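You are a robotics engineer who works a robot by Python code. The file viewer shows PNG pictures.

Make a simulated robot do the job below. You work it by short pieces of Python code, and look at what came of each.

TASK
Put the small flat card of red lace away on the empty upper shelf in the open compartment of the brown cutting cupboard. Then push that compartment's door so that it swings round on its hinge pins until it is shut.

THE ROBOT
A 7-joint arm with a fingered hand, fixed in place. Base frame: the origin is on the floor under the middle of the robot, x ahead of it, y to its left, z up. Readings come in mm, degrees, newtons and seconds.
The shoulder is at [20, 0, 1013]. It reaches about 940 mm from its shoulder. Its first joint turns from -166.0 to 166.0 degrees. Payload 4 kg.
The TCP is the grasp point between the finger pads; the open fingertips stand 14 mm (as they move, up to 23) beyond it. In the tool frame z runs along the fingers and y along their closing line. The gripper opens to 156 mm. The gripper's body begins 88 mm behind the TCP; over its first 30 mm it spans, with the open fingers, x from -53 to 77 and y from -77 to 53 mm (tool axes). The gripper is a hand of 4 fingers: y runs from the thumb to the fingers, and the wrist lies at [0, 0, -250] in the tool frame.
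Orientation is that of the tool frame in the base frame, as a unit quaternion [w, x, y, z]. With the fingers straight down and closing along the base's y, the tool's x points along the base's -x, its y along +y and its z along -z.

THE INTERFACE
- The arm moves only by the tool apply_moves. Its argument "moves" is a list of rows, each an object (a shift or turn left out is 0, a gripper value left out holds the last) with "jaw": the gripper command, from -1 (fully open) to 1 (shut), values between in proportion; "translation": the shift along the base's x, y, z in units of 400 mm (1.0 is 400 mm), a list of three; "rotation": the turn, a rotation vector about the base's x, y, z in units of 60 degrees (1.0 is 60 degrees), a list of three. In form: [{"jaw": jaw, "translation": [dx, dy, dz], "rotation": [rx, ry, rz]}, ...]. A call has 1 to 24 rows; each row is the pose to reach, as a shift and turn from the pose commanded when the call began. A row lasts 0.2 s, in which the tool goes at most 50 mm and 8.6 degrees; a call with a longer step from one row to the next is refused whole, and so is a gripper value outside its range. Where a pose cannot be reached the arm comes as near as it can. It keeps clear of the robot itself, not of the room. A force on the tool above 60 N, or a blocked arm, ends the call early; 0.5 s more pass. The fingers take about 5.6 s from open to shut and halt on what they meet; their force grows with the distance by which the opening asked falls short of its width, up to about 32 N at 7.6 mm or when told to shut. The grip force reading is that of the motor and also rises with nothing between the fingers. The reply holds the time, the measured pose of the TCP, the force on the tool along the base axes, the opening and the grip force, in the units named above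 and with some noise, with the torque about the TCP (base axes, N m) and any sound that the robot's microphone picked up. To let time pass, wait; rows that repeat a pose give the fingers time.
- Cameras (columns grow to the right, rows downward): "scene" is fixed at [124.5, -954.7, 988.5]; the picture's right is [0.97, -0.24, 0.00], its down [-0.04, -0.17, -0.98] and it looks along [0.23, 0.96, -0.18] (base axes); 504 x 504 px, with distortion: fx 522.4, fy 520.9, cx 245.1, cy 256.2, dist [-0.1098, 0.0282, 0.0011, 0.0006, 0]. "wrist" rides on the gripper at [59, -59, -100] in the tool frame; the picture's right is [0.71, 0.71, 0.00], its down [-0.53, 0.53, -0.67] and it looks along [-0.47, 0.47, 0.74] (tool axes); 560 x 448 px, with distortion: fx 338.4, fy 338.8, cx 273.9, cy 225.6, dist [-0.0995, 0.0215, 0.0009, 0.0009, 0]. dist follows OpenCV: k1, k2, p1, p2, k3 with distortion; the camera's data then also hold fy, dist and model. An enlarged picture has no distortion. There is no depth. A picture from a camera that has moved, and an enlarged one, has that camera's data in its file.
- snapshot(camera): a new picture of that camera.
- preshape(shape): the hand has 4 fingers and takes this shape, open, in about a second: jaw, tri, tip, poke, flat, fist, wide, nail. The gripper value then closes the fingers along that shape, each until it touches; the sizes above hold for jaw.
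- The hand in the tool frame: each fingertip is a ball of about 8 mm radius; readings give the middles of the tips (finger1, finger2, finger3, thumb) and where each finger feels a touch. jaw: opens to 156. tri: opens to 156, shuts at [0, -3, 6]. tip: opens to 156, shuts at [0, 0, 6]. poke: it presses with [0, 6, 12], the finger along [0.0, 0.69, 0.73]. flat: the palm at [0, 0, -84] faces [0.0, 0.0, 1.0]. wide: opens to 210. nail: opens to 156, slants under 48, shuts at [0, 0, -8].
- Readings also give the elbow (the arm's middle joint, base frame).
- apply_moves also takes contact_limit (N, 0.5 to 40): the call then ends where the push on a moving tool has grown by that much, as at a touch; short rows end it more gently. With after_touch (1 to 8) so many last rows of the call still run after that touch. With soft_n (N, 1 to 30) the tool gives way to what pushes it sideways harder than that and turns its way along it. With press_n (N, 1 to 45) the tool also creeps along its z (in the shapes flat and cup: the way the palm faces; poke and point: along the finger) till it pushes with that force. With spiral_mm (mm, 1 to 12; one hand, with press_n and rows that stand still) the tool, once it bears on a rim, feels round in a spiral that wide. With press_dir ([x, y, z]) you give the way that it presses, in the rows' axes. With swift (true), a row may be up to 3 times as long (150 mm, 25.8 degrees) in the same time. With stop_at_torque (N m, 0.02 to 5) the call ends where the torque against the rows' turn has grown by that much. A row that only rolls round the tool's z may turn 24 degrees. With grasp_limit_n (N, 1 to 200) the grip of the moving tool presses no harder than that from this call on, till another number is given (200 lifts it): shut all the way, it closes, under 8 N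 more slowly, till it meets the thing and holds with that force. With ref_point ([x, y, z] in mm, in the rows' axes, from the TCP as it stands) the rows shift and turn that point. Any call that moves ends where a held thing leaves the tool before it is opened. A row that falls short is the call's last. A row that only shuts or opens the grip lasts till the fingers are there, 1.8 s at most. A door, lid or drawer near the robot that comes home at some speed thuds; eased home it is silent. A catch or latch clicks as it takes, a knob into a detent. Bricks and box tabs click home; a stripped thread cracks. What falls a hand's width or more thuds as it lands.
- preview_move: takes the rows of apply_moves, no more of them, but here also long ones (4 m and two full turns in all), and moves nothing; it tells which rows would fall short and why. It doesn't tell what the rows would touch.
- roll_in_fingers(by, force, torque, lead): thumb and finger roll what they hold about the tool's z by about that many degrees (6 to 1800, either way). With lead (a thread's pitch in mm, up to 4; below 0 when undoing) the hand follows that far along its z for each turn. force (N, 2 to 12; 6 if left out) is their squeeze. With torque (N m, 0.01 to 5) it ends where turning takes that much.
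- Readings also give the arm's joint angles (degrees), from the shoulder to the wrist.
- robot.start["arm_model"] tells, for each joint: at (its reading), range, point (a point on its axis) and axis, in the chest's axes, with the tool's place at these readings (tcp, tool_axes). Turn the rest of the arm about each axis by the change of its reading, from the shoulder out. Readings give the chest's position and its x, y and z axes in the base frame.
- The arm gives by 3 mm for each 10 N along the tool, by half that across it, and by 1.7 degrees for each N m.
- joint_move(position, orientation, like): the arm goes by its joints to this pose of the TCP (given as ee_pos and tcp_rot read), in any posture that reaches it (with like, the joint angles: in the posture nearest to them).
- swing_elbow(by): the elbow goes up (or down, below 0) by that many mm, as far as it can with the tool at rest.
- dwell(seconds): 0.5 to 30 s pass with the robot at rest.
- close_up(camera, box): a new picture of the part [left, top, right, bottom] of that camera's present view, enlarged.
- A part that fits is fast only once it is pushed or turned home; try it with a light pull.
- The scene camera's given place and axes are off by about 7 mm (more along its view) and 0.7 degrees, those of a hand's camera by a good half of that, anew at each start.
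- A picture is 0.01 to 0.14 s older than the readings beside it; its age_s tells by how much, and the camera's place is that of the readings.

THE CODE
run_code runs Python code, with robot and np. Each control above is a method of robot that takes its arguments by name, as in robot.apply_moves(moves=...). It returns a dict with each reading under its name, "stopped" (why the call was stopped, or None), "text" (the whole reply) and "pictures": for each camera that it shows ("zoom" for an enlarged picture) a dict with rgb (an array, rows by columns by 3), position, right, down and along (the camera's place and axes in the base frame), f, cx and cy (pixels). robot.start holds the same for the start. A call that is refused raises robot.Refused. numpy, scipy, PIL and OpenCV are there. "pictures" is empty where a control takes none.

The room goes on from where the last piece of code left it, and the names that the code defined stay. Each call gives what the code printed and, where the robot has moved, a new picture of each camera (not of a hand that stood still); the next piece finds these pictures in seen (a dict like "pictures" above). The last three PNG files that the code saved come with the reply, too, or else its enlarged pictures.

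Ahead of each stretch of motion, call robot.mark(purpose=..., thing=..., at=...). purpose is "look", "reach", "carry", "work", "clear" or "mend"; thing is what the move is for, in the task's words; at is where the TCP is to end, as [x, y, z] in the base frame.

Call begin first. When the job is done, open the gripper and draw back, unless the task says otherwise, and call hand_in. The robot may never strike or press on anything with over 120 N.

Request:
begin()

```text
The code runs in /workdir/runs/start0.
clock: 0.0
ee_pos: [479.8, -286.2, 1061.1]
tcp_rot: [-0.001, -0.001, 1.0, -0.001]
ft_force: [-0.1, -0.3, 0.0]
moment: [0.0, 0.0, 0.02]
grip_width: 156.0
grip_force: 0.0
shape: jaw
fingertips: [[86.2, -0.3, 7.0], [-0.3, 85.9, 5.7], [-85.3, 0.1, 6.2], [0.3, -86.0, 5.9]]
joint angles: [-8.1, 44.8, -76.3, 66.9, -136.3, -97.2, 33.8]
elbow: [259.4, -0.8, 1241.2]
chest position: [-0.5, -0.3, 1012.2]
chest axes: [[1.0, 0.0004, 0.0], [-0.0004, 1.0, 0.0], [0.0, 0.0, 1.0]]
at 0 s; pictures: scene, wrist
```

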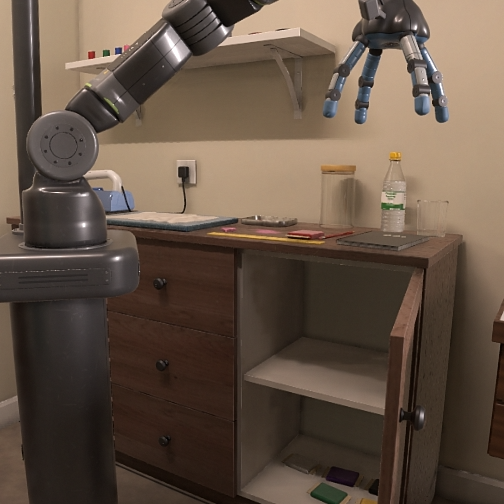

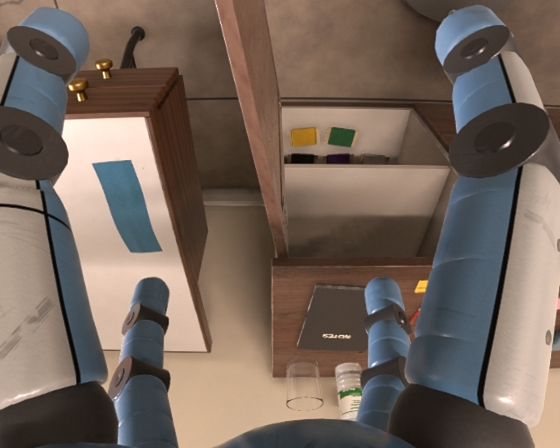

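```python
import pprint
s=robot.start
for k,v in s.items():
    if k not in('pictures','text'): print(k, v)
for c,p in s['pictures'].items():
    print(c,{k:v for k,v in p.items() if k!='rgb'})
z1=robot.close_up(camera='scene',box=[230,180,370,320])
z2=robot.close_up(camera='scene',box=[270,195,354,279])
z3=robot.close_up(camera='wrist',box=[330,220,480,370])
print(z1['text'])
print({k:v for k,v in z1['pictures']['zoom'].items() if k!='rgb'}, z1['pictures']['zoom']['rgb'].shape)
```

```text
stopped None
clock 0.0
ee_pos [479.8, -286.2, 1061.1]
tcp_rot [-0.001, -0.001, 1.0, -0.001]
ft_force [-0.1, -0.3, 0.0]
moment [0.0, 0.0, 0.02]
grip_width 156.0
grip_force 0.0
shape jaw
fingertips [[86.2, -0.3, 7.0], [-0.3, 85.9, 5.7], [-85.3, 0.1, 6.2], [0.3, -86.0, 5.9]]
joint angles [-8.1, 44.8, -76.3, 66.9, -136.3, -97.2, 33.8]
elbow [259.4, -0.8, 1241.2]
chest position [-0.5, -0.3, 1012.2]
chest axes [[1.0, 0.0004, 0.0], [-0.0004, 1.0, 0.0], [0.0, 0.0, 1.0]]
arm_model {'at': [-8.08, 44.82, -76.35, 66.87, -136.34, -97.22, 33.79], 'range': [[-164.0, 164.0], [-84.0, 118.0], [-147.0, 147.0], [2.0, 147.0], [-164.0, 164.0], [-115.0, 55.0], [-172.0, 172.0]], 'point': [[20.0, 0.0, -164.7], [20.0, 0.0, 0.0], [88.2, 9.7, 69.3], [258.5, -2.7, 224.8], [342.4, -81.6, 266.2], [479.2, -285.8, 297.4], [479.2, -285.8, 227.4]], 'axis': [[0.0, 0.0, -1.0], [-0.1406, 0.9901, 0.0], [0.6978, 0.0991, 0.7094], [0.6493, 0.3306, -0.6849], [0.5522, -0.8242, 0.1257], [-0.8308, -0.5566, 0.0001], [-0.0001, 0.0, -1.0]], 'slides': [False, False, False, False, False, False, False], 'tcp': [479.2, -285.8, 47.0], 'tool_axes': [[-1.0, -0.0006, 0.0001], [-0.0006, 1.0, 0.0], [-0.0001, 0.0, -1.0]]}
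scene {'position': array([ 124.5, -954.7,  988.5]), 'right': array([ 0.9717, -0.2361,  0.    ]), 'down': array([-0.0423, -0.174 , -0.9838]), 'along': array([ 0.2323,  0.956 , -0.179 ]), 'f': 522.4, 'cx': 245.1, 'cy': 256.2, 'fy': 520.9, 'dist': array([-0.1098,  0.0282,  0.0011,  0.0006,  0.    ]), 'model': 'radial', 'age_s': 0.035}
wrist {'position': array([ 419.5, -344.1, 1161.3]), 'right': array([-7.074e-01,  7.068e-01, -2.000e-04]), 'down': array([0.525 , 0.5257, 0.6695]), 'along': array([ 0.4733,  0.4734, -0.7429]), 'f': 338.4, 'cx': 273.9, 'cy': 225.6, 'fy': 338.8, 'dist': array([-0.0995,  0.0215,  0.0009,  0.0009,  0.    ]), 'model': 'radial', 'age_s': 0.045}
3.56 times; it has an f, cx and cy of its own
{'position': array([ 124.5, -954.7,  988.5]), 'right': array([ 0.9717, -0.2361,  0.    ]), 'down': array([-0.0423, -0.174 , -0.9838]), 'along': array([ 0.2323,  0.956 , -0.179 ]), 'f': 1860.3, 'cx': 54.5, 'cy': 274.6, 'age_s': 0.035} (504, 504, 3)
at 0 s; pictures: 002_zoom.png, 003_zoom.png, 004_zoom.png
```

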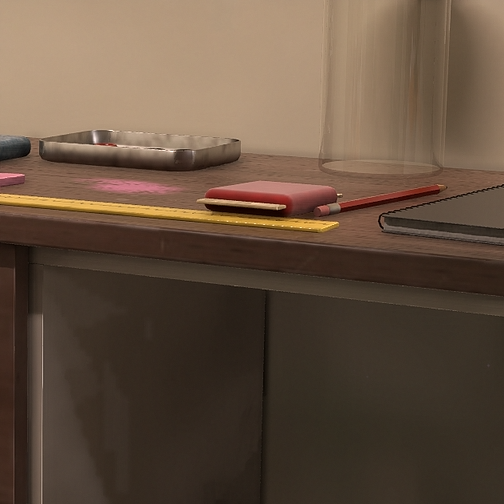

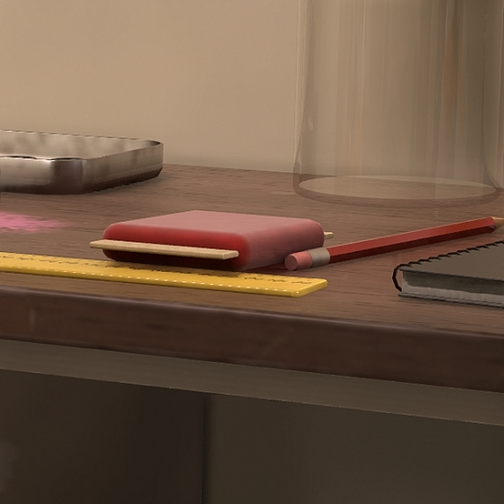

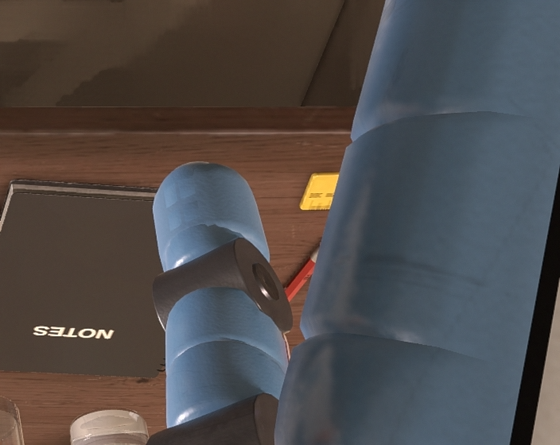

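```python
Z={}
def cu(name,cam,box):
    r=robot.close_up(camera=cam,box=box); Z[name]=r['pictures']['zoom']; return Z[name]
Z['s1']=z1['pictures']['zoom'];Z['s2']=z2['pictures']['zoom'];Z['w1']=z3['pictures']['zoom']
cu('s3','scene',[220,220,504,504])
cu('s4','scene',[350,200,490,340])
cu('s5','scene',[150,170,300,320])
```

```text
at 0 s; pictures: 005_zoom.png, 006_zoom.png, 007_zoom.png
```

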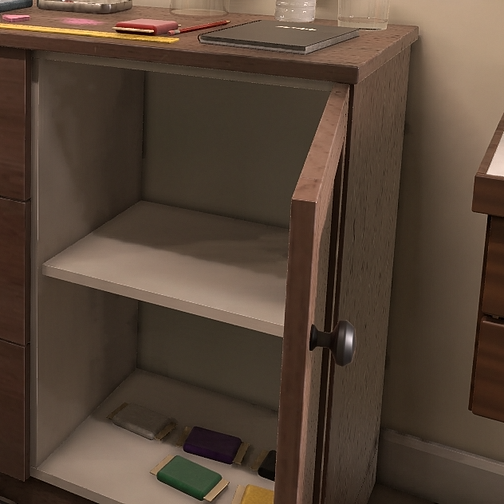

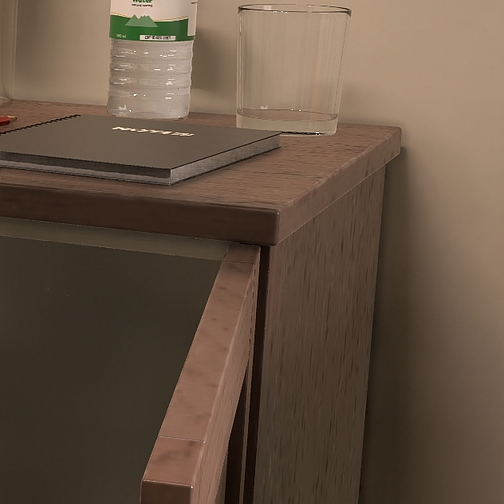

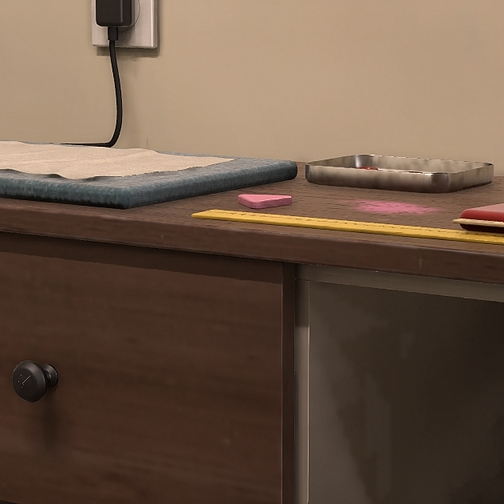

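```python
cu('w2','wrist',[240,70,480,270])
cu('w3','wrist',[240,230,440,400])
cu('w4','wrist',[160,0,360,160])
```

```text
at 0 s; pictures: 008_zoom.png, 009_zoom.png, 010_zoom.png
```

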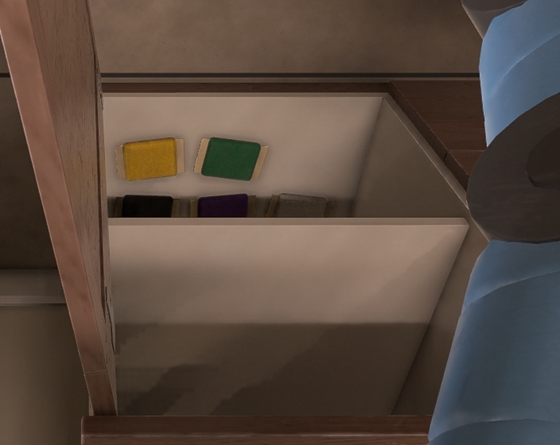

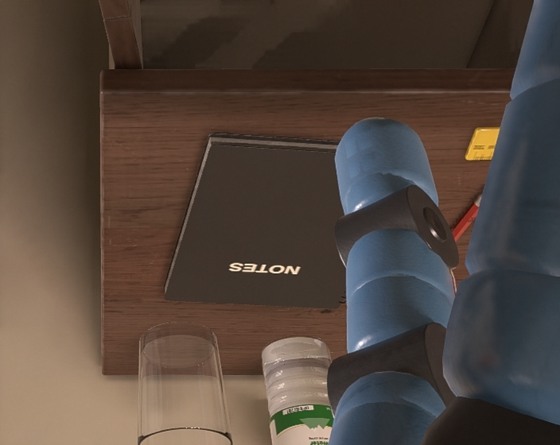

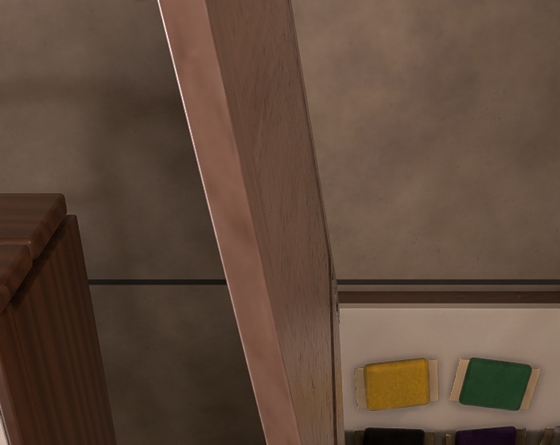

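```python
import cv2
np.set_printoptions(precision=1,suppress=True)
def ray(p,u,v):
    if 'dist' in p:
        K=np.array([[p['f'],0,p['cx']],[0,p['fy'],p['cy']],[0,0,1]])
        x,y=cv2.undistortPoints(np.array([[[u,v]]],float),K,np.array(p['dist']))[0,0]
    else:
        x=(u-p['cx'])/p['f'];y=(v-p['cy'])/p.get('fy',p['f'])
    d=np.array(p['right'])*x+np.array(p['down'])*y+np.array(p['along'])
    return np.array(p['position'],float),d/np.linalg.norm(d)
def tri(*rs):
    A=np.zeros((3,3));b=np.zeros(3)
    for o,d in rs:
        M=np.eye(3)-np.outer(d,d);A+=M;b+=M@o
    X=np.linalg.solve(A,b)
    return X,[round(float(np.linalg.norm(np.cross(X-o,d))),1) for o,d in rs]
def onz(p,u,v,z):
    o,d=ray(p,u,v);return o+d*(z-o[2])/d[2]
def proj(p,X):
    d=np.array(X,float)-p['position'];x=d@p['right']/(d@p['along']);y=d@p['down']/(d@p['along'])
    if 'dist' in p:
        k1,k2,p1,p2,k3=p['dist'];r2=x*x+y*y;f=1+k1*r2+k2*r2*r2
        x,y=x*f+2*p1*x*y+p2*(r2+2*x*x),y*f+p1*(r2+2*y*y)+2*p2*x*y
    return np.array([p['cx']+p['f']*x,p['cy']+p.get('fy',p['f'])*y])
pairs={'A':(('s4',278,209),('w3',102,90)),'A2':(('s4',276,245),('w3',102,70)),'B':(('s4',400,127),('w3',103,374)),
'C':(('s4',170,169),('w3',210,143)),'D':(('s4',281,132),('w3',165,298)),'E':(('s3',43,264),('w2',467,224)),
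'F1':(('s2',297,293),('w1',313,174)),'F2':(('s2',327,280),('w1',300,208)),'G':(('s3',189,472),('w2',231,159)),'H':(('s3',33,470),('w2',385,97)),
'pen':(('s2',331,254),('w1',312,260))}
for k,(a,b) in pairs.items():
    print(k,*tri(ray(Z[a[0]],*a[1:]),ray(Z[b[0]],*b[1:])))
```

```text
A [717.4 -54.4 799.7] [3.6, 3.6]
A2 [720.3 -51.1 778. ] [3.2, 3.2]
B [1020.7  249.2  795.7] [3.4, 3.4]
C [693.9  24.2 811.7] [3.2, 3.2]
D [857.9 159.7 809.9] [3.6, 3.6]
E [424.7 290.5 441.7] [0.6, 0.6]
F1 [562.8 143.8 804.9] [3.2, 3.2]
F2 [584.6 167.3 805.6] [3.2, 3.2]
G [637.6 199.6 113.3] [0.3, 0.3]
H [411.5 298.   86.7] [1.0, 1.0]
pen [606.5 218.7 808. ] [4.0, 4.0]
at 0 s; pictures: none, as the robot has not moved
```

```python
D=np.array([1,1,0])/2**.5;L=np.array([-1,1,0])/2**.5;U=np.array([0,0,1.])
RC=np.stack([D,L,U],1)
def c(X): return RC.T@np.array(X,float)
def b(x): return RC@np.array(x,float)
for k,(a,bb) in pairs.items():
    X,_=tri(ray(Z[a[0]],*a[1:]),ray(Z[bb[0]],*bb[1:]))
    o,d=ray(Z[a[0]],*a[1:]);P=o+d*((X-o)@d)
    print(k,c(X),c(P))
print('card')
for n,(u,v,h) in {'cb near L':(90,243,9),'cb near R':(226,254,9),'cb far R':(333,233,9),'top nl':(110,224,16),'top nr':(240,231,16),'top fr':(318,219,16),'top fl':(186,211,16),'bot nr':(243,271,0),'pen end':(291,262,4),'pen tip':(500,222,4)}.items():
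    X=onz(Z['s2'],u,v,804+h);print(n,X,c(X))
print('door')
for u,v in [(141,481),(192,486),(232,243),(260,246)]:
    X=onz(Z['s4'],u,v,778);print(X,c(X))
for nm,u,v in [('w4',157,0),('w4',204,0),('w4',265,444),('w4',297,444),('w2',94,415),('w2',117,415)]:
    X=onz(Z[nm],u,v,775);print(X,c(X))
print(c(s['ee_pos']),c([20,0,1013]))
print(s['text'])
```

```text
A [ 468.8 -545.7  799.7] [ 469.7 -549.1  800.7]
A2 [ 473.2 -545.4  778. ] [ 474.  -548.4  778.8]
B [ 897.9 -545.6  795.7] [ 898.6 -548.6  797.1]
C [ 507.8 -473.5  811.7] [ 508.6 -476.6  812.3]
D [ 719.6 -493.7  809.9] [ 720.4 -497.   810.9]
E [505.8 -94.9 441.7] [506.  -95.4 441.6]
F1 [ 499.7 -296.3  804.9] [ 500.8 -299.2  804.3]
F2 [ 531.7 -295.   805.6] [ 532.8 -298.   805. ]
G [ 592.  -309.7  113.3] [ 592.1 -310.   113.3]
H [501.7 -80.2  86.7] [501.3 -79.3  87. ]
pen [ 583.5 -274.2  808. ] [ 584.9 -277.8  807.3]
card
cb near L [512.  232.5 813. ] [ 526.5 -197.6  813. ]
cb near R [554.6 190.2 813. ] [ 526.6 -257.6  813. ]
cb far R [618.9 237.1 813. ] [ 605.3 -270.   813. ]
top nl [521.5 235.9 820. ] [ 535.6 -202.   820. ]
top nr [565.4 203.8 820. ] [ 543.8 -255.7  820. ]
top fr [609.4 230.4 820. ] [ 593.8 -268.   820. ]
top fl [565.3 267.2 820. ] [ 588.7 -210.8  820. ]
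bot nr [566.6 202.5 804. ] [ 543.8 -257.4  804. ]
pen end [584.2 195.7 808. ] [ 551.5 -274.7  808. ]
pen tip [717.4 286.7 808. ] [ 710.  -304.5  808. ]
door
[ 441.6 -404.9  778. ] [  26.  -598.5  778. ]
[ 456.3 -413.9  778. ] [  30.  -615.3  778. ]
[703.8 -37.8 778. ] [ 470.9 -524.4  778. ]
[714.7 -49.3 778. ] [ 470.5 -540.3  778. ]
[ 494.  -353.3  775. ] [  99.5 -599.1  775. ]
[ 481.8 -341.2  775. ] [  99.5 -582.   775. ]
[ 602.5 -199.8  775. ] [ 284.7 -567.3  775. ]
[ 591.  -188.4  775. ] [ 284.7 -551.1  775. ]
[711.5 -43.1 775. ] [ 472.6 -533.6  775. ]
[698.6 -30.2 775. ] [ 472.6 -515.4  775. ]
[ 136.9 -541.6 1061.1] [  14.1  -14.1 1013. ]
clock: 0.0
ee_pos: [479.8, -286.2, 1061.1]
tcp_rot: [-0.001, -0.001, 1.0, -0.001]
ft_force: [-0.1, -0.3, 0.0]
moment: [0.0, 0.0, 0.02]
grip_width: 156.0
grip_force: 0.0
shape: jaw
fingertips: [[86.2, -0.3, 7.0], [-0.3, 85.9, 5.7], [-85.3, 0.1, 6.2], [0.3, -86.0, 5.9]]
joint angles: [-8.1, 44.8, -76.3, 66.9, -136.3, -97.2, 33.8]
elbow: [259.4, -0.8, 1241.2]
chest position: [-0.5, -0.3, 1012.2]
chest axes: [[1.0, 0.0004, 0.0], [-0.0004, 1.0, 0.0], [0.0, 0.0, 1.0]]
at 0 s; pictures: none, as the robot has not moved
```

```python
from scipy.spatial.transform import Rotation as R, Slerp
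am=s['arm_model']
def fk(q):
    T=np.eye(4);pts=[];axs=[]
    for i in range(7):
        p=np.array(am['point'][i]);a=np.array(am['axis'][i]);a=a/np.linalg.norm(a)
        pts.append(T[:3,:3]@p+T[:3,3]);axs.append(T[:3,:3]@a)
        M=np.eye(4);M[:3,:3]=R.from_rotvec(a*np.radians(q[i]-am['at'][i])).as_matrix();M[:3,3]=p-M[:3,:3]@p
        T=T@M
    off=np.array([0,0,1013.])
    return T[:3,:3]@np.array(am['tcp'])+T[:3,3]+off, T[:3,:3]@np.array(am['tool_axes']).T, np.array(pts)+off,np.array(axs)
def q2R(q): return R.from_quat([q[1],q[2],q[3],q[0]])
def R2q(r):
    q=r.as_quat();return [float(q[3]),float(q[0]),float(q[1]),float(q[2])]
def ori(yaw,tilt,roll=0):
    t=np.radians(tilt)
    z=np.array([np.sin(t),0,-np.cos(t)]);y=np.array([0,1.,0]);x=np.cross(y,z)
    return R.from_matrix(RC)*R.from_euler('z',yaw,degrees=True)*R.from_matrix(np.stack([x,y,z],1))*R.from_euler('z',roll,degrees=True)
cmd={'p':np.array(s['ee_pos'],float),'r':q2R(s['tcp_rot'])}
def rows_for(poses,jaws=None):
    rows=[]
    for i,(p,r) in enumerate(poses):
        row={'translation':[float(v) for v in (np.array(p)-cmd['p'])/400],'rotation':[float(v) for v in np.degrees((r*cmd['r'].inv()).as_rotvec())/60]}
        if jaws is not None and jaws[i] is not None: row['jaw']=float(jaws[i])
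        rows.append(row)
    return rows
rg=ori(-9,32)
pre=b([520,-228,900])
pv=robot.preview_move(moves=rows_for([(pre,rg),(b([548,-230,823]),rg),(b([540,-230,900]),rg),(b([380,-260,880]),rg),(b([380,-280,520]),rg),(b([560,-280,465]),rg)]))
print(pv)
cu('h1','scene',[310,0,460,150]);cu('a1','scene',[0,0,300,300]);cu('k1','scene',[370,320,504,454])
```

```text
{'stopped': None, 'text': 'every row is in reach\nfingertips at the last pose, as now bent (base frame): [[537.0, 158.0, 413.0], [545.0, 270.0, 459.0], [655.0, 243.0, 505.0], [646.0, 131.0, 459.0]]', 'every row is in reach': '', 'fingertips at the last pose, as now bent (base frame)': [[537.0, 158.0, 413.0], [545.0, 270.0, 459.0], [655.0, 243.0, 505.0], [646.0, 131.0, 459.0]], 'pictures': {}}
at 0 s; pictures: scene, wrist, 012_zoom.png, 013_zoom.png, 014_zoom.png
```

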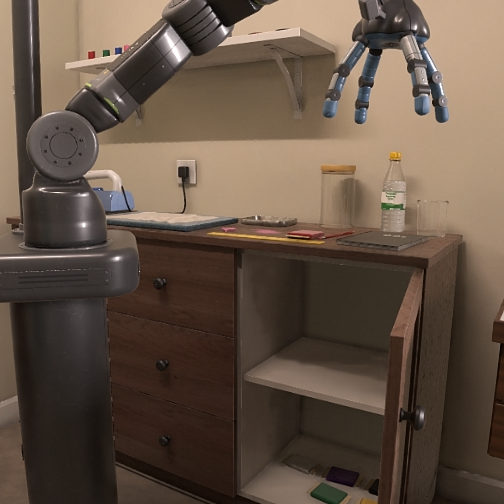

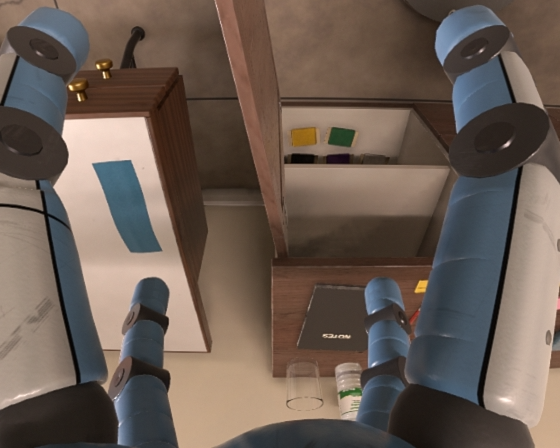

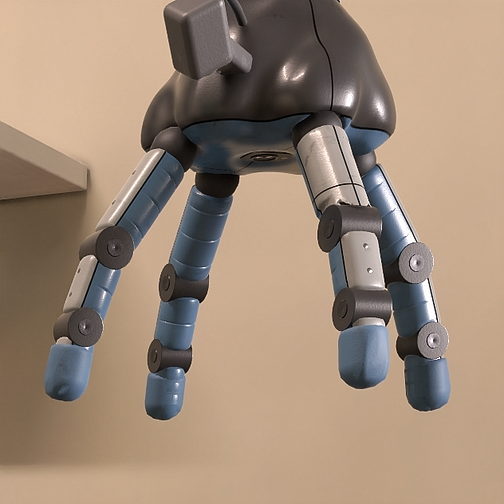

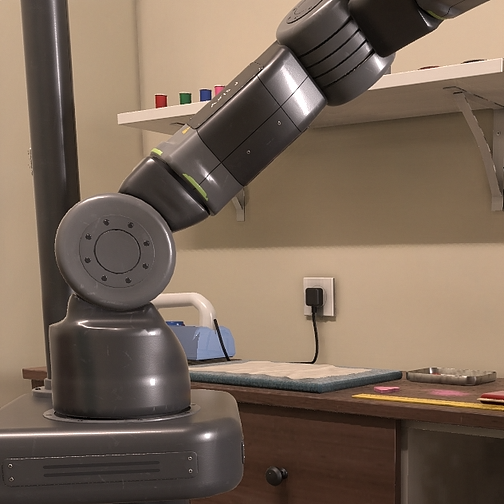

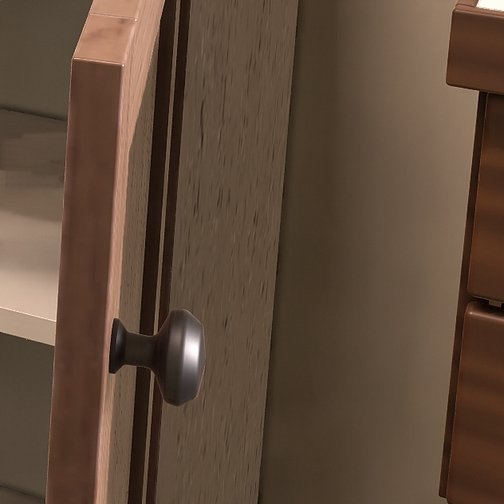

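```python
rng=np.array(am['range'])
def ik(q,p,r,it=30):
    q=np.array(q,float)
    for _ in range(it):
        P,Rm,pts,axs=fk(q)
        e=np.r_[(p-P)/1000,(r*R.from_matrix(Rm).inv()).as_rotvec()]
        if np.linalg.norm(e)<1e-5:break
        J=np.array([np.r_[np.cross(a,P-pt)/1000,a] for a,pt in zip(axs,pts)]).T
        dq=J.T@np.linalg.solve(J@J.T+1e-5*np.eye(6),e)
        q=np.clip(q+np.degrees(dq),rng[:,0],rng[:,1])
    return q,np.linalg.norm(e)
def simpath(q,way,n=15):
    P,Rm,_,_=fk(q);p0,r0=P,R.from_matrix(Rm)
    for p,r in way:
        sl=Slerp([0,1],R.concatenate([r0,r]))
        for t in np.linspace(0,1,n)[1:]:
            q,e=ik(q,p0+(p-p0)*t,sl(t))
        _,_,pts,_=fk(q)
        print(c(p),'q',q,'err %.4f'%e,'elbow',c(pts[3]),'wrist',c(pts[5]))
        p0,r0=p,r
    return q
q=simpath(s['joint angles'],[(pre,rg),(b([548,-230,823]),rg),(b([540,-230,900]),rg),(b([380,-260,880]),rg),(b([380,-280,520]),rg),(b([560,-280,465]),rg)])
```

```text
[ 520. -228.  900.] q [ -75.5   32.   -68.8  115.4 -107.6  -40.6   18.2] err 0.0000 elbow [ 190.2   49.3 1282.1] wrist [ 388.9 -207.2 1112.3]
[ 548. -230.  823.] q [-65.5  41.8 -56.3 112.1 -92.7 -37.8   8.3] err 0.0000 elbow [ 242.9   38.1 1241.9] wrist [ 416.9 -209.2 1035.3]
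[ 540. -230.  900.] q [ -73.2   34.7  -66.8  111.4 -107.3  -41.8   20.4] err 0.0000 elbow [ 204.4   49.1 1272.3] wrist [ 408.9 -209.2 1112.3]
[ 380. -260.  880.] q [ -78.7   14.4  -81.3  135.  -110.6  -34.2   -2. ] err 0.0000 elbow [ 106.3    3.  1327.1] wrist [ 248.9 -239.2 1092.3]
[ 380. -280.  520.] q [-36.1  79.2 -32.3 113.8 -37.4 -54.9 -53.3] err 0.0000 elbow [ 332.9  -84.2 1042.9] wrist [ 248.9 -259.2  732.3]
[ 560. -280.  465.] q [-33.8  88.3 -24.7  76.9 -50.1 -29.5 -32.5] err 0.0000 elbow [331.4 -92.6 988.6] wrist [ 428.9 -259.2  677.3]
at 0 s; pictures: none, as the robot has not moved
```

```python
def ease(n):
    t=np.linspace(0,1,n+1)[1:];return t*t*(3-2*t)
last={}
def show(r):
    global last
    last=r
    print('stopped',r['stopped'],'| t',r.get('clock'),'pos(c)',c(r['ee_pos']),'F',r['ft_force'],'w',r['grip_width'],'gf',r['grip_force'])
    print(r['text'])
def run(poses,jaws=None,**kw):
    r=robot.apply_moves(moves=rows_for(poses,jaws),**kw)
    if r['stopped']:
        cmd['p']=np.array(r['ee_pos'],float);cmd['r']=q2R(r['tcp_rot'])
    else:
        cmd['p']=np.array(poses[-1][0],float);cmd['r']=poses[-1][1]
    show(r);return r
def line(p,r,n):
    sl=Slerp([0,1],R.concatenate([cmd['r'],r]))
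    return [(cmd['p']+(np.array(p)-cmd['p'])*t,sl(t)) for t in ease(n)]
def jw(w): return 1-2*w/156
rg=ori(-9,32)
pre=b([528,-226,895])
robot.mark(purpose='reach',thing='small flat card of red lace',at=[float(v) for v in b([548,-230,823])])
r=robot.preshape(shape='tip');show(r)
n=17
r=run(line(pre,rg,n),[jw(156+(92-156)*t) for t in np.linspace(0,1,n+1)[1:]])
```

```text
stopped None | t 0.9 pos(c) [ 136.7 -541.7 1061.1] F [-0.5, 0.6, 0.1] w 156.1 gf 0.0
clock: 0.9
ee_pos: [479.7, -286.4, 1061.1]
tcp_rot: [-0.001, 0.0, 1.0, -0.001]
ft_force: [-0.5, 0.6, 0.1]
moment: [0.02, 0.01, 0.0]
grip_width: 156.1
grip_force: 0.0
shape: tip
fingertips: [[111.7, 0.4, -8.7], [-0.3, 85.9, 5.7], [-111.8, 0.6, -9.4], [0.3, -86.0, 5.9]]
joint angles: [-8.1, 44.8, -76.3, 66.9, -136.3, -97.2, 33.8]
elbow: [259.4, -0.8, 1241.2]
chest position: [-0.5, -0.3, 1012.2]
chest axes: [[1.0, 0.0, 0.0], [0.0, 1.0, 0.0], [0.0, 0.0, 1.0]]
stopped None | t 4.9 pos(c) [ 527.5 -225.6  894.2] F [0.2, 0.6, 0.3] w 91.8 gf 0.0
clock: 4.9
ee_pos: [532.5, 213.5, 894.2]
tcp_rot: [0.263, -0.297, 0.914, 0.084]
ft_force: [0.2, 0.6, 0.3]
moment: [0.01, 0.02, -0.02]
grip_width: 91.8
grip_force: 0.0
shape: tip
fingertips: [[115.0, -0.2, -11.7], [0.7, 54.5, 6.0], [-109.9, -0.2, -7.2], [0.3, -53.4, 6.2]]
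joint angles: [-74.3, 33.0, -66.9, 114.6, -106.4, -39.9, 18.0]
elbow: [104.6, 174.4, 1279.3]
joints allow a turn about the tool's z of: [150.0, -230.0]
chest position: [-0.5, -0.3, 1012.2]
chest axes: [[1.0, 0.0, 0.0], [0.0, 1.0, 0.0], [0.0, 0.0, 1.0]]
at 5 s; pictures: scene, wrist
```

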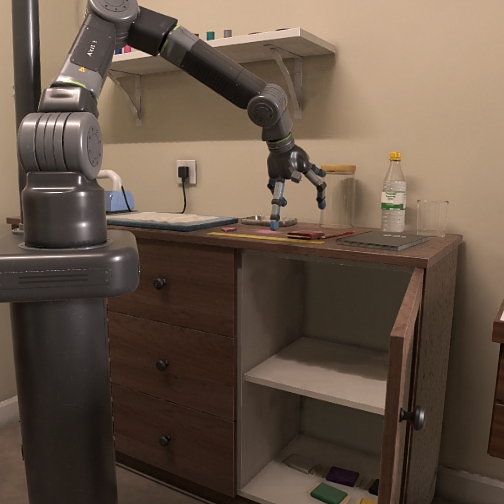

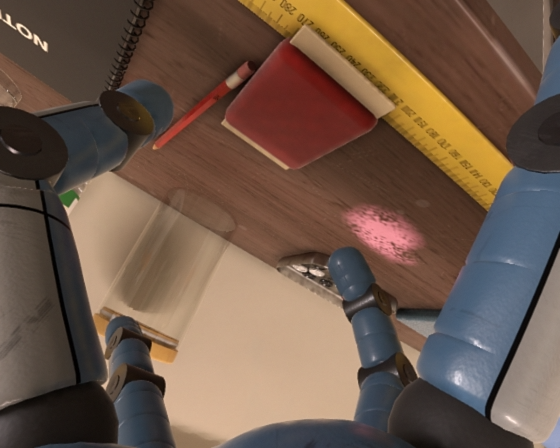

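```python
Z['W1']=seen['wrist'];Z['S1']=seen['scene']
cu('w5','wrist',[200,10,410,178]);cu('s6','scene',[250,160,350,260]);cu('w6','wrist',[390,0,560,136])
print({k:v for k,v in Z['w5'].items() if k!='rgb'})
```

```text
{'position': array([484.4, 105.3, 948. ]), 'right': array([-0.9,  0.2, -0.4]), 'down': array([-0.2,  0.5,  0.8]), 'along': array([ 0.4,  0.9, -0.4]), 'f': 835.9, 'cx': 198.1, 'cy': 563.2, 'age_s': 0.033}
at 5 s; pictures: 019_zoom.png, 020_zoom.png, 021_zoom.png
```

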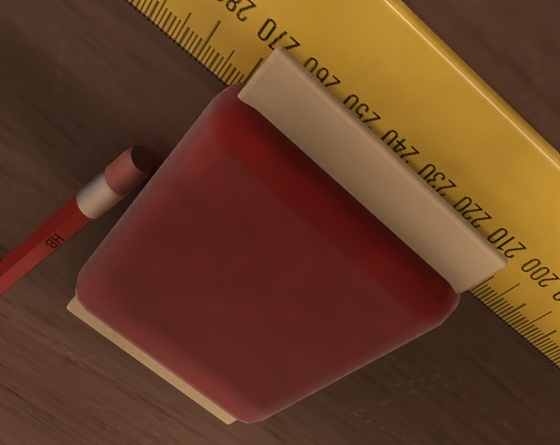

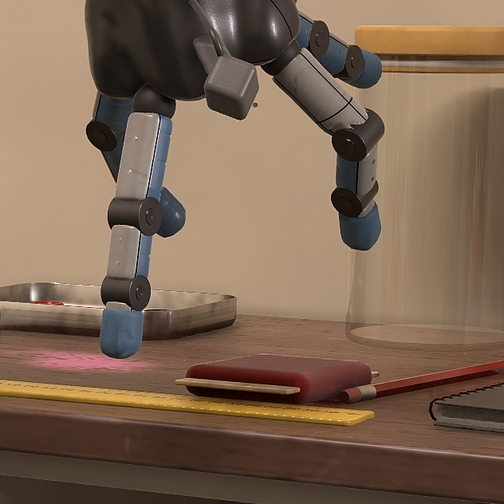

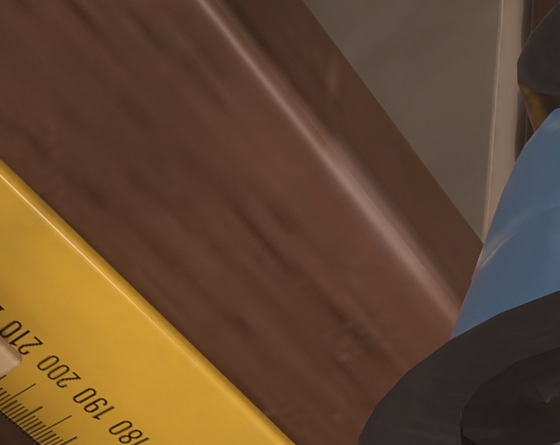

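```python
P=np.array(last['ee_pos']);Rt=q2R(last['tcp_rot'])
tips=[P+Rt.apply(t) for t in last['fingertips']]
for t,uv in zip(tips,[(121,338),(168,217),(365,70),(360,231)]):
    print(c(t),proj(Z['s6'],t),uv, proj(Z['W1'],t))
for z in (795,800,803,806,810):
    a=onz(Z['w5'],278,35,z);bb=onz(Z['w5'],536,272,z);cc=onz(Z['w6'],130,430,z);print(z,np.linalg.norm(a-bb),np.linalg.norm(a-cc),c(a),c(bb))
for k,(a,bb) in {'cbNL':(('s2',90,243),('w5',506,262)),'cbNR':(('s2',226,252),('w5',277,48)),'cbFR':(('s2',333,232),('w5',67,307)),'pen':(('s2',291,262),('w5',143,160)),'pentip':(('s1',447,187),('W1',153,150))}.items():
    X,e=tri(ray(Z[a[0]],*a[1:]),ray(Z[bb[0]],*bb[1:]));print(k,c(X),e)
X,e=tri(ray(Z['w1'],312,260),ray(Z['w5'],84,205));print('pen ww',c(X),e)
from PIL import Image, ImageDraw
def ortho(p,z,d0,d1,l0,l1,sc=4):
    ds=np.arange(d1,d0,-1/sc);ls=np.arange(l1,l0,-1/sc)
    LL,DD=np.meshgrid(ls,ds);X=np.stack([DD,LL,np.full_like(DD,z)],-1)@RC.T
    uv=proj(p,X.reshape(-1,3)).astype(np.float32)
    im=cv2.remap(np.ascontiguousarray(p['rgb']),uv[0].reshape(DD.shape),uv[1].reshape(DD.shape),cv2.INTER_LINEAR)
    im=Image.fromarray(im);dr=ImageDraw.Draw(im)
    st=20 if sc>=2 else 50
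    for d in range(int(np.ceil(d0/st))*st,d1,st): dr.line([(0,(d1-d)*sc),(im.size[0],(d1-d)*sc)],fill=(0,160,160));dr.text((2,(d1-d)*sc),str(d))
    for l in range(int(np.ceil(l0/st))*st,l1,st): dr.line([((l1-l)*sc,0),((l1-l)*sc,im.size[1])],fill=(0,160,160));dr.text(((l1-l)*sc,2),str(l))
    return im
ortho(Z['w5'],810,500,630,-310,-180,6).save('o1.png')
ortho(Z['W1'],802,450,730,-380,-120,3).save('o2.png')
```

```text
[ 425.1 -209.6  843.1] [ 96.8 342.8] (121, 338) [641.9 -33.1]
[ 538.6 -172.2  888.6] [142.3 219.8] (168, 217) [357.1 265.7]
[ 615.7 -239.6  958.6] [338.1  72.6] (365, 70) [129.9 332.5]
[ 522.1 -278.8  888.9] [331.1 231. ] (360, 231) [162. 112.]
795 74.25602935068012 94.98532288951371 [ 530.7 -252.1  795. ] [ 529.1 -177.8  795. ]
800 71.8293617248409 91.8812273702486 [ 527.  -252.6  800. ] [ 525.4 -180.8  800. ]
803 70.37336114933737 90.0187700586895 [ 524.8 -252.9  803. ] [ 523.2 -182.6  803. ]
806 68.91736057383382 88.15631274713043 [ 522.5 -253.2  806. ] [ 521.  -184.3  806. ]
810 66.97602647316248 85.67303633171831 [ 519.6 -253.6  810. ] [ 518.1 -186.7  810. ]
cbNL [ 518.6 -197.9  814.6] [3.3, 3.3]
cbNR [ 521.2 -256.   813.5] [3.8, 3.8]
cbFR [ 635.3 -254.7  807.2] [3.1, 3.1]
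pen [ 573.8 -261.8  802.9] [3.3, 3.3]
pentip [ 759.  -289.6  800.5] [1.7, 1.7]
pen ww [ 596.8 -263.8  800.6] [1.5, 1.5]
at 5 s; pictures: o1.png, o2.png
```

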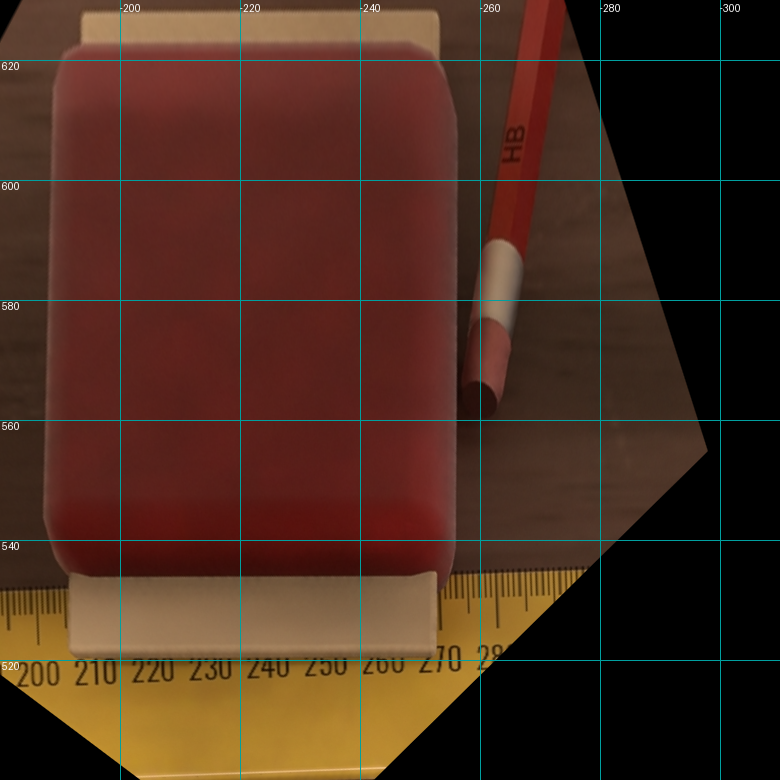

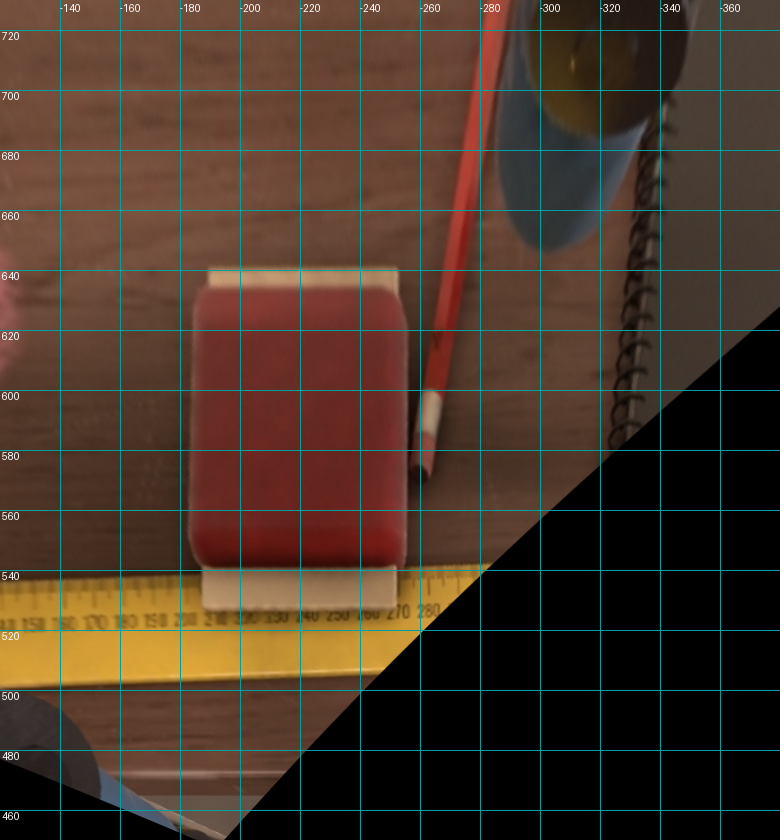

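```python
ims=[]
for nm,i,box in [('t2',1,[305,230,405,310]),('t3',2,[75,295,175,375]),('t4',3,[100,65,200,145])]:
    p=cu(nm,'wrist',box)
    im=Image.fromarray(p['rgb']);dr=ImageDraw.Draw(im)
    t=tips[i];dv=t-p['position'];dv/=np.linalg.norm(dv);e1=np.cross(dv,U);e1/=np.linalg.norm(e1);e2=np.cross(dv,e1)
    pts=[tuple(proj(p,t+8.5*(np.cos(a)*e1+np.sin(a)*e2))) for a in np.linspace(0,2*np.pi,40)]
    dr.line(pts,fill=(0,255,0));print(nm,proj(p,t),np.linalg.norm(t-p['position']))
    im.save(nm+'.png')
```

```text
t2 [287.1 196.2] 165.8971360178819
t3 [314.9 202.5] 201.03347498630927
t4 [352.9 268.1] 121.06178475734555
at 5 s; pictures: t2.png, t3.png, t4.png
```

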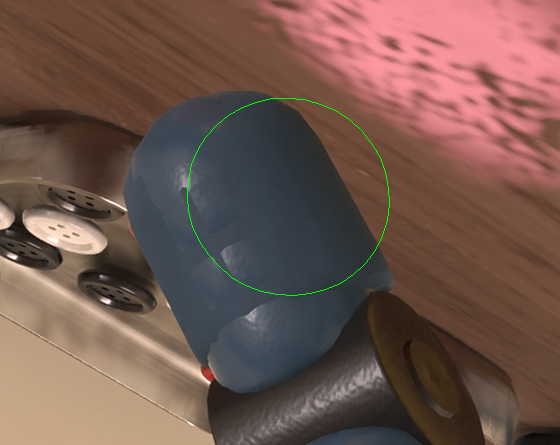

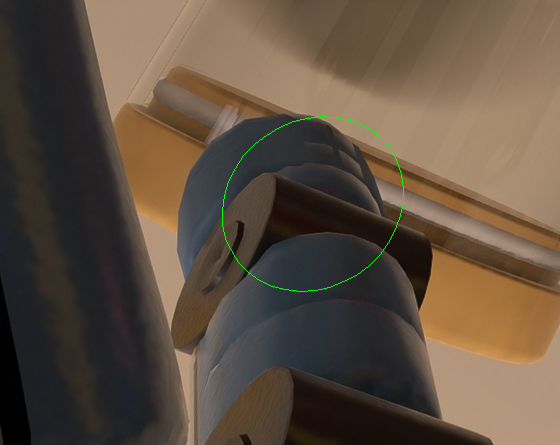

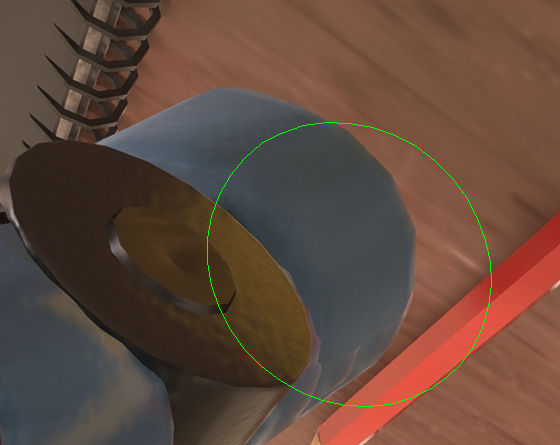

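```python
from scipy.optimize import least_squares
def isscene(p): return abs(p['position'][1]+954.7)<1
def corr(p,x):
    v=x[:6] if isscene(p) else x[6:12]
    A=np.stack([p['right'],p['down'],p['along']],1)
    A2=A@R.from_rotvec(np.radians(v[3:])).as_matrix()
    q=dict(p);q['position']=p['position']+A@v[:3];q['right'],q['down'],q['along']=A2.T
    return q
known=[('s6',tips[0],(121,338)),('s6',tips[1],(168,217)),('s6',tips[2],(365,70)),('s6',tips[3],(360,231)),('t2',tips[1],(230,192)),('t3',tips[2],(280,208)),('t4',tips[3],(272,238))]
P0=np.array(s['ee_pos']);R0=q2R(s['tcp_rot']);tips0=[P0+R0.apply(t) for t in s['fingertips']]
print([proj(Z['h1'],t) for t in tips0])
known+=[('h1',tips0[0],(66,380)),('h1',tips0[1],(164,401)),('h1',tips0[2],(427,391)),('h1',tips0[3],(363,366))]
multi=[list(v) for k,v in pairs.items() if k not in('pen',)]
multi+=[[('s2',90,243),('w5',506,262)],[('s2',226,252),('w5',277,48)],[('s2',333,232),('w5',67,307)],[('s2',291,262),('w5',143,160)],[('s2',331,254),('w1',312,260),('w5',84,205)]]
def res(x):
    r=list(x/np.array([5,5,8,.5,.5,.5,3,3,4,.3,.3,.3]))
    for nm,X,uv in known:
        o,d=ray(corr(Z[nm],x),*uv);r+=list(np.cross(X-o,d)/0.8)
    for m in multi:
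        rs=[ray(corr(Z[a[0]],x),*a[1:]) for a in m];X,_=tri(*rs)
        for o,d in rs: r+=list(np.cross(X-o,d)/0.7)
    return np.array(r)
sol=least_squares(res,np.zeros(12),loss='soft_l1');XC=sol.x
print(np.round(XC,2).tolist(),sol.cost)
def C(nm): return corr(Z[nm],XC)
for m in multi:
    X,e=tri(*[ray(C(a[0]),*a[1:]) for a in m]);print(m[0],c(X),e)
for z in (797,800,803):
    a=onz(C('w5'),278,35,z);bb=onz(C('w5'),536,272,z);cc=onz(C('w6'),130,430,z);print(z,np.linalg.norm(a-bb),np.linalg.norm(a-cc))
ortho(C('w5'),809,500,640,-310,-170,5).save('o1.png')
ortho(C('W1'),801,450,730,-380,-120,3).save('o2.png')
```

```text
[array([ 45.2, 384.1]), array([143.9, 402.6]), array([402.6, 391.9]), array([338.5, 365.7])]
[-1.81, -0.09, 3.21, -0.09, -0.42, -0.47, 3.39, 0.67, 0.69, -0.04, 0.22, 0.12] 11.48494216711497
('s4', 278, 209) [ 466.9 -537.8  801.3] [0.8, 0.8]
('s4', 276, 245) [ 471.4 -537.5  779.6] [0.5, 0.5]
('s4', 400, 127) [ 884.9 -536.3  800.3] [0.5, 0.5]
('s4', 170, 169) [ 507.1 -465.3  812.4] [0.0, 0.0]
('s4', 281, 132) [ 714.1 -485.   812.3] [0.2, 0.2]
('s3', 43, 264) [512.6 -80.9 434.1] [0.4, 0.4]
('s2', 297, 293) [ 505.5 -284.8  801.9] [0.1, 0.1]
('s2', 327, 280) [ 537.8 -283.4  802.7] [0.0, 0.0]
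('s3', 189, 472) [ 596.4 -300.1  108.8] [0.4, 0.4]
('s3', 33, 470) [508.1 -67.2  76.7] [0.3, 0.3]
('s2', 90, 243) [ 517.3 -189.6  812.1] [0.3, 0.3]
('s2', 226, 252) [ 516.9 -249.2  813.4] [0.2, 0.2]
('s2', 333, 232) [ 625.3 -248.4  809. ] [0.2, 0.2]
('s2', 291, 262) [ 567.3 -255.1  803.8] [0.1, 0.1]
('s2', 331, 254) [ 592.2 -260.7  804.2] [1.0, 0.3, 0.6]
797 72.833492408878 93.19917575405206
800 71.37712056692013 91.33557357361705
803 69.92074872496231 89.47197139318207
at 5 s; pictures: o1.png, o2.png
```

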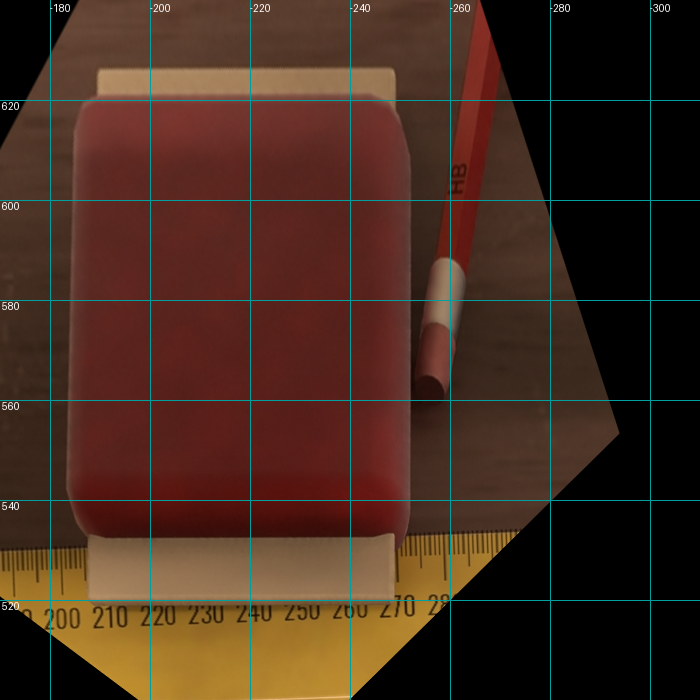

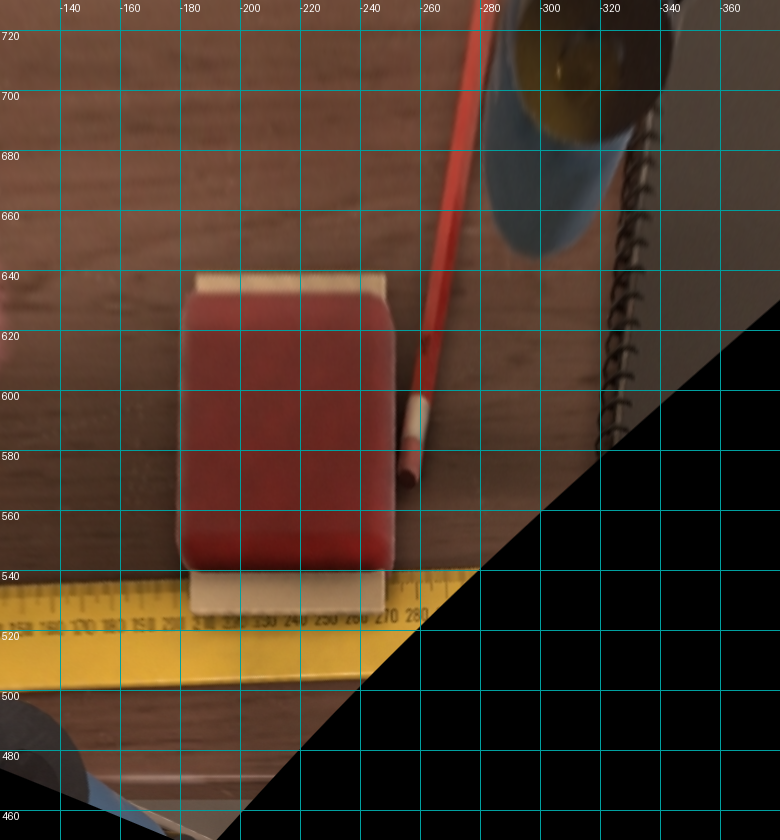

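```python
rg=ori(-0.5,32)
pinch=b([556,-219.7,812])
G=pinch-rg.apply([0,0,6])
robot.mark(purpose='reach',thing='small flat card of red lace',at=[float(v) for v in G])
r=run(line(G,rg,7),[jw(w) for w in np.linspace(92,84,8)[1:]])
cu('s7','scene',[262,190,346,274]);cu('w7','wrist',[130,60,450,316])
```

```text
stopped None | t 6.9 pos(c) [ 553.9 -219.7  816.3] F [0.0, -0.1, 0.7] w 84.0 gf 0.1
clock: 6.9
ee_pos: [547.0, 236.3, 816.3]
tcp_rot: [0.255, -0.364, 0.889, 0.105]
ft_force: [0.0, -0.1, 0.7]
moment: [0.0, -0.03, -0.02]
grip_width: 84.0
grip_force: 0.1
shape: tip
fingertips: [[114.8, -0.3, -10.8], [0.6, 49.9, 6.7], [-112.7, 0.3, -9.2], [0.1, -50.6, 5.5]]
joint angles: [-62.4, 42.3, -53.7, 110.8, -92.0, -41.8, -0.4]
elbow: [158.5, 195.0, 1238.4]
joints allow a turn about the tool's z of: [170.0, -170.0]
chest position: [-0.5, -0.3, 1012.2]
chest axes: [[1.0, 0.0, 0.0], [0.0, 1.0, 0.0], [0.0, 0.0, 1.0]]
at 7 s; pictures: scene, wrist, 026_zoom.png, 027_zoom.png
```

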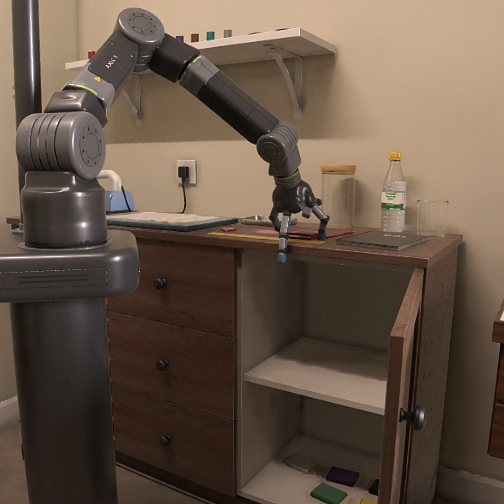

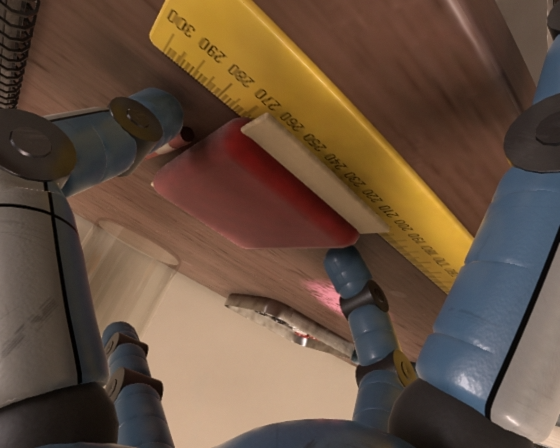

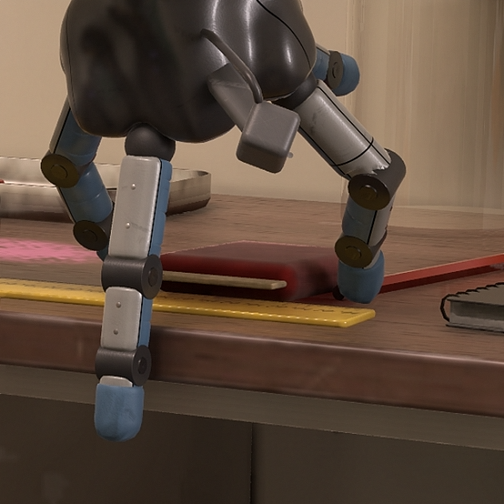

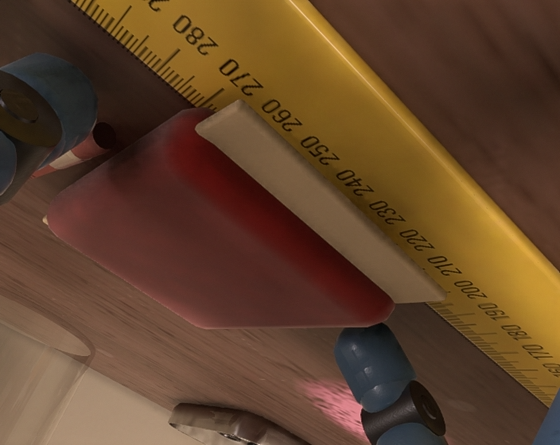

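```python
for k,(a,bb) in {'cbNL':(('w7',445,295),('w5',506,262)),'cbNR':(('w7',240,100),('w5',277,48)),'pen':(('w7',105,137),('w5',143,160)),'270':(('w7',240,73),('w5',278,35)),'200':(('w7',462,292),('w5',536,272)),'cbFR':(('w7',43,220),('w5',67,307)),'cbR2':(('w7',196,126),('w5',238,95))}.items():
    X,e=tri(ray(C(a[0]),*a[1:]),ray(C(bb[0]),*bb[1:]));print(k,c(X),e)
P=np.array(last['ee_pos']);Rt=q2R(last['tcp_rot'])
print([c(P+Rt.apply(t)) for t in last['fingertips']])
```

```text
cbNL [ 517.6 -189.6  811.5] [0.2, 0.2]
cbNR [ 518.7 -248.4  810.5] [0.5, 0.5]
pen [ 567.5 -255.   803.7] [0.2, 0.2]
270 [ 522.9 -248.9  802.4] [0.2, 0.2]
200 [ 520.4 -180.2  804.6] [0.4, 0.4]
cbFR [ 627.  -248.3  808. ] [0.2, 0.2]
cbR2 [ 531.4 -248.6  810.7] [0.3, 0.3]
[array([ 450.8, -219.1,  764.6]), array([ 557.3, -169.8,  810.4]), array([ 644.5, -220.2,  883.9]), array([ 556.3, -270.3,  811.5])]
at 7 s; pictures: none, as the robot has not moved
```

```python
r=run([(cmd['p'],cmd['r'])]*2,[1,1],grasp_limit_n=12)
cu('s8','scene',[262,190,346,274]);cu('w8','wrist',[130,60,450,316])
```

```text
stopped None | t 8.9 pos(c) [ 552.  -217.9  816.2] F [-3.5, -3.1, -0.7] w 61.4 gf 12.1
clock: 8.9
ee_pos: [544.4, 236.3, 816.2]
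tcp_rot: [0.254, -0.363, 0.89, 0.104]
ft_force: [-3.5, -3.1, -0.7]
mean force: [-0.32, -0.33, 0.1]
moment: [-0.03, 0.07, -0.06]
grip_width: 61.4
grip_force: 12.1
shape: tip
fingertips: [[105.0, 0.2, -2.2], [-1.2, 39.7, 6.1], [-96.6, -0.6, 1.3], [0.2, -37.0, 5.9]]
touch: [[80.6, 0.4, -26.9], [0.1, 34.5, 6.3], -, [0.0, -32.2, 6.5]]
joint angles: [-62.4, 42.2, -53.8, 110.9, -92.2, -41.8, -0.2]
elbow: [154.4, 196.4, 1240.5]
joints allow a turn about the tool's z of: [170.0, -170.0]
chest position: [-0.6, -0.4, 1012.2]
chest axes: [[1.0, 0.0, 0.0001], [0.0, 1.0, 0.0001], [-0.0001, -0.0001, 1.0]]
at 9 s; pictures: scene, wrist, 030_zoom.png, 031_zoom.png
```

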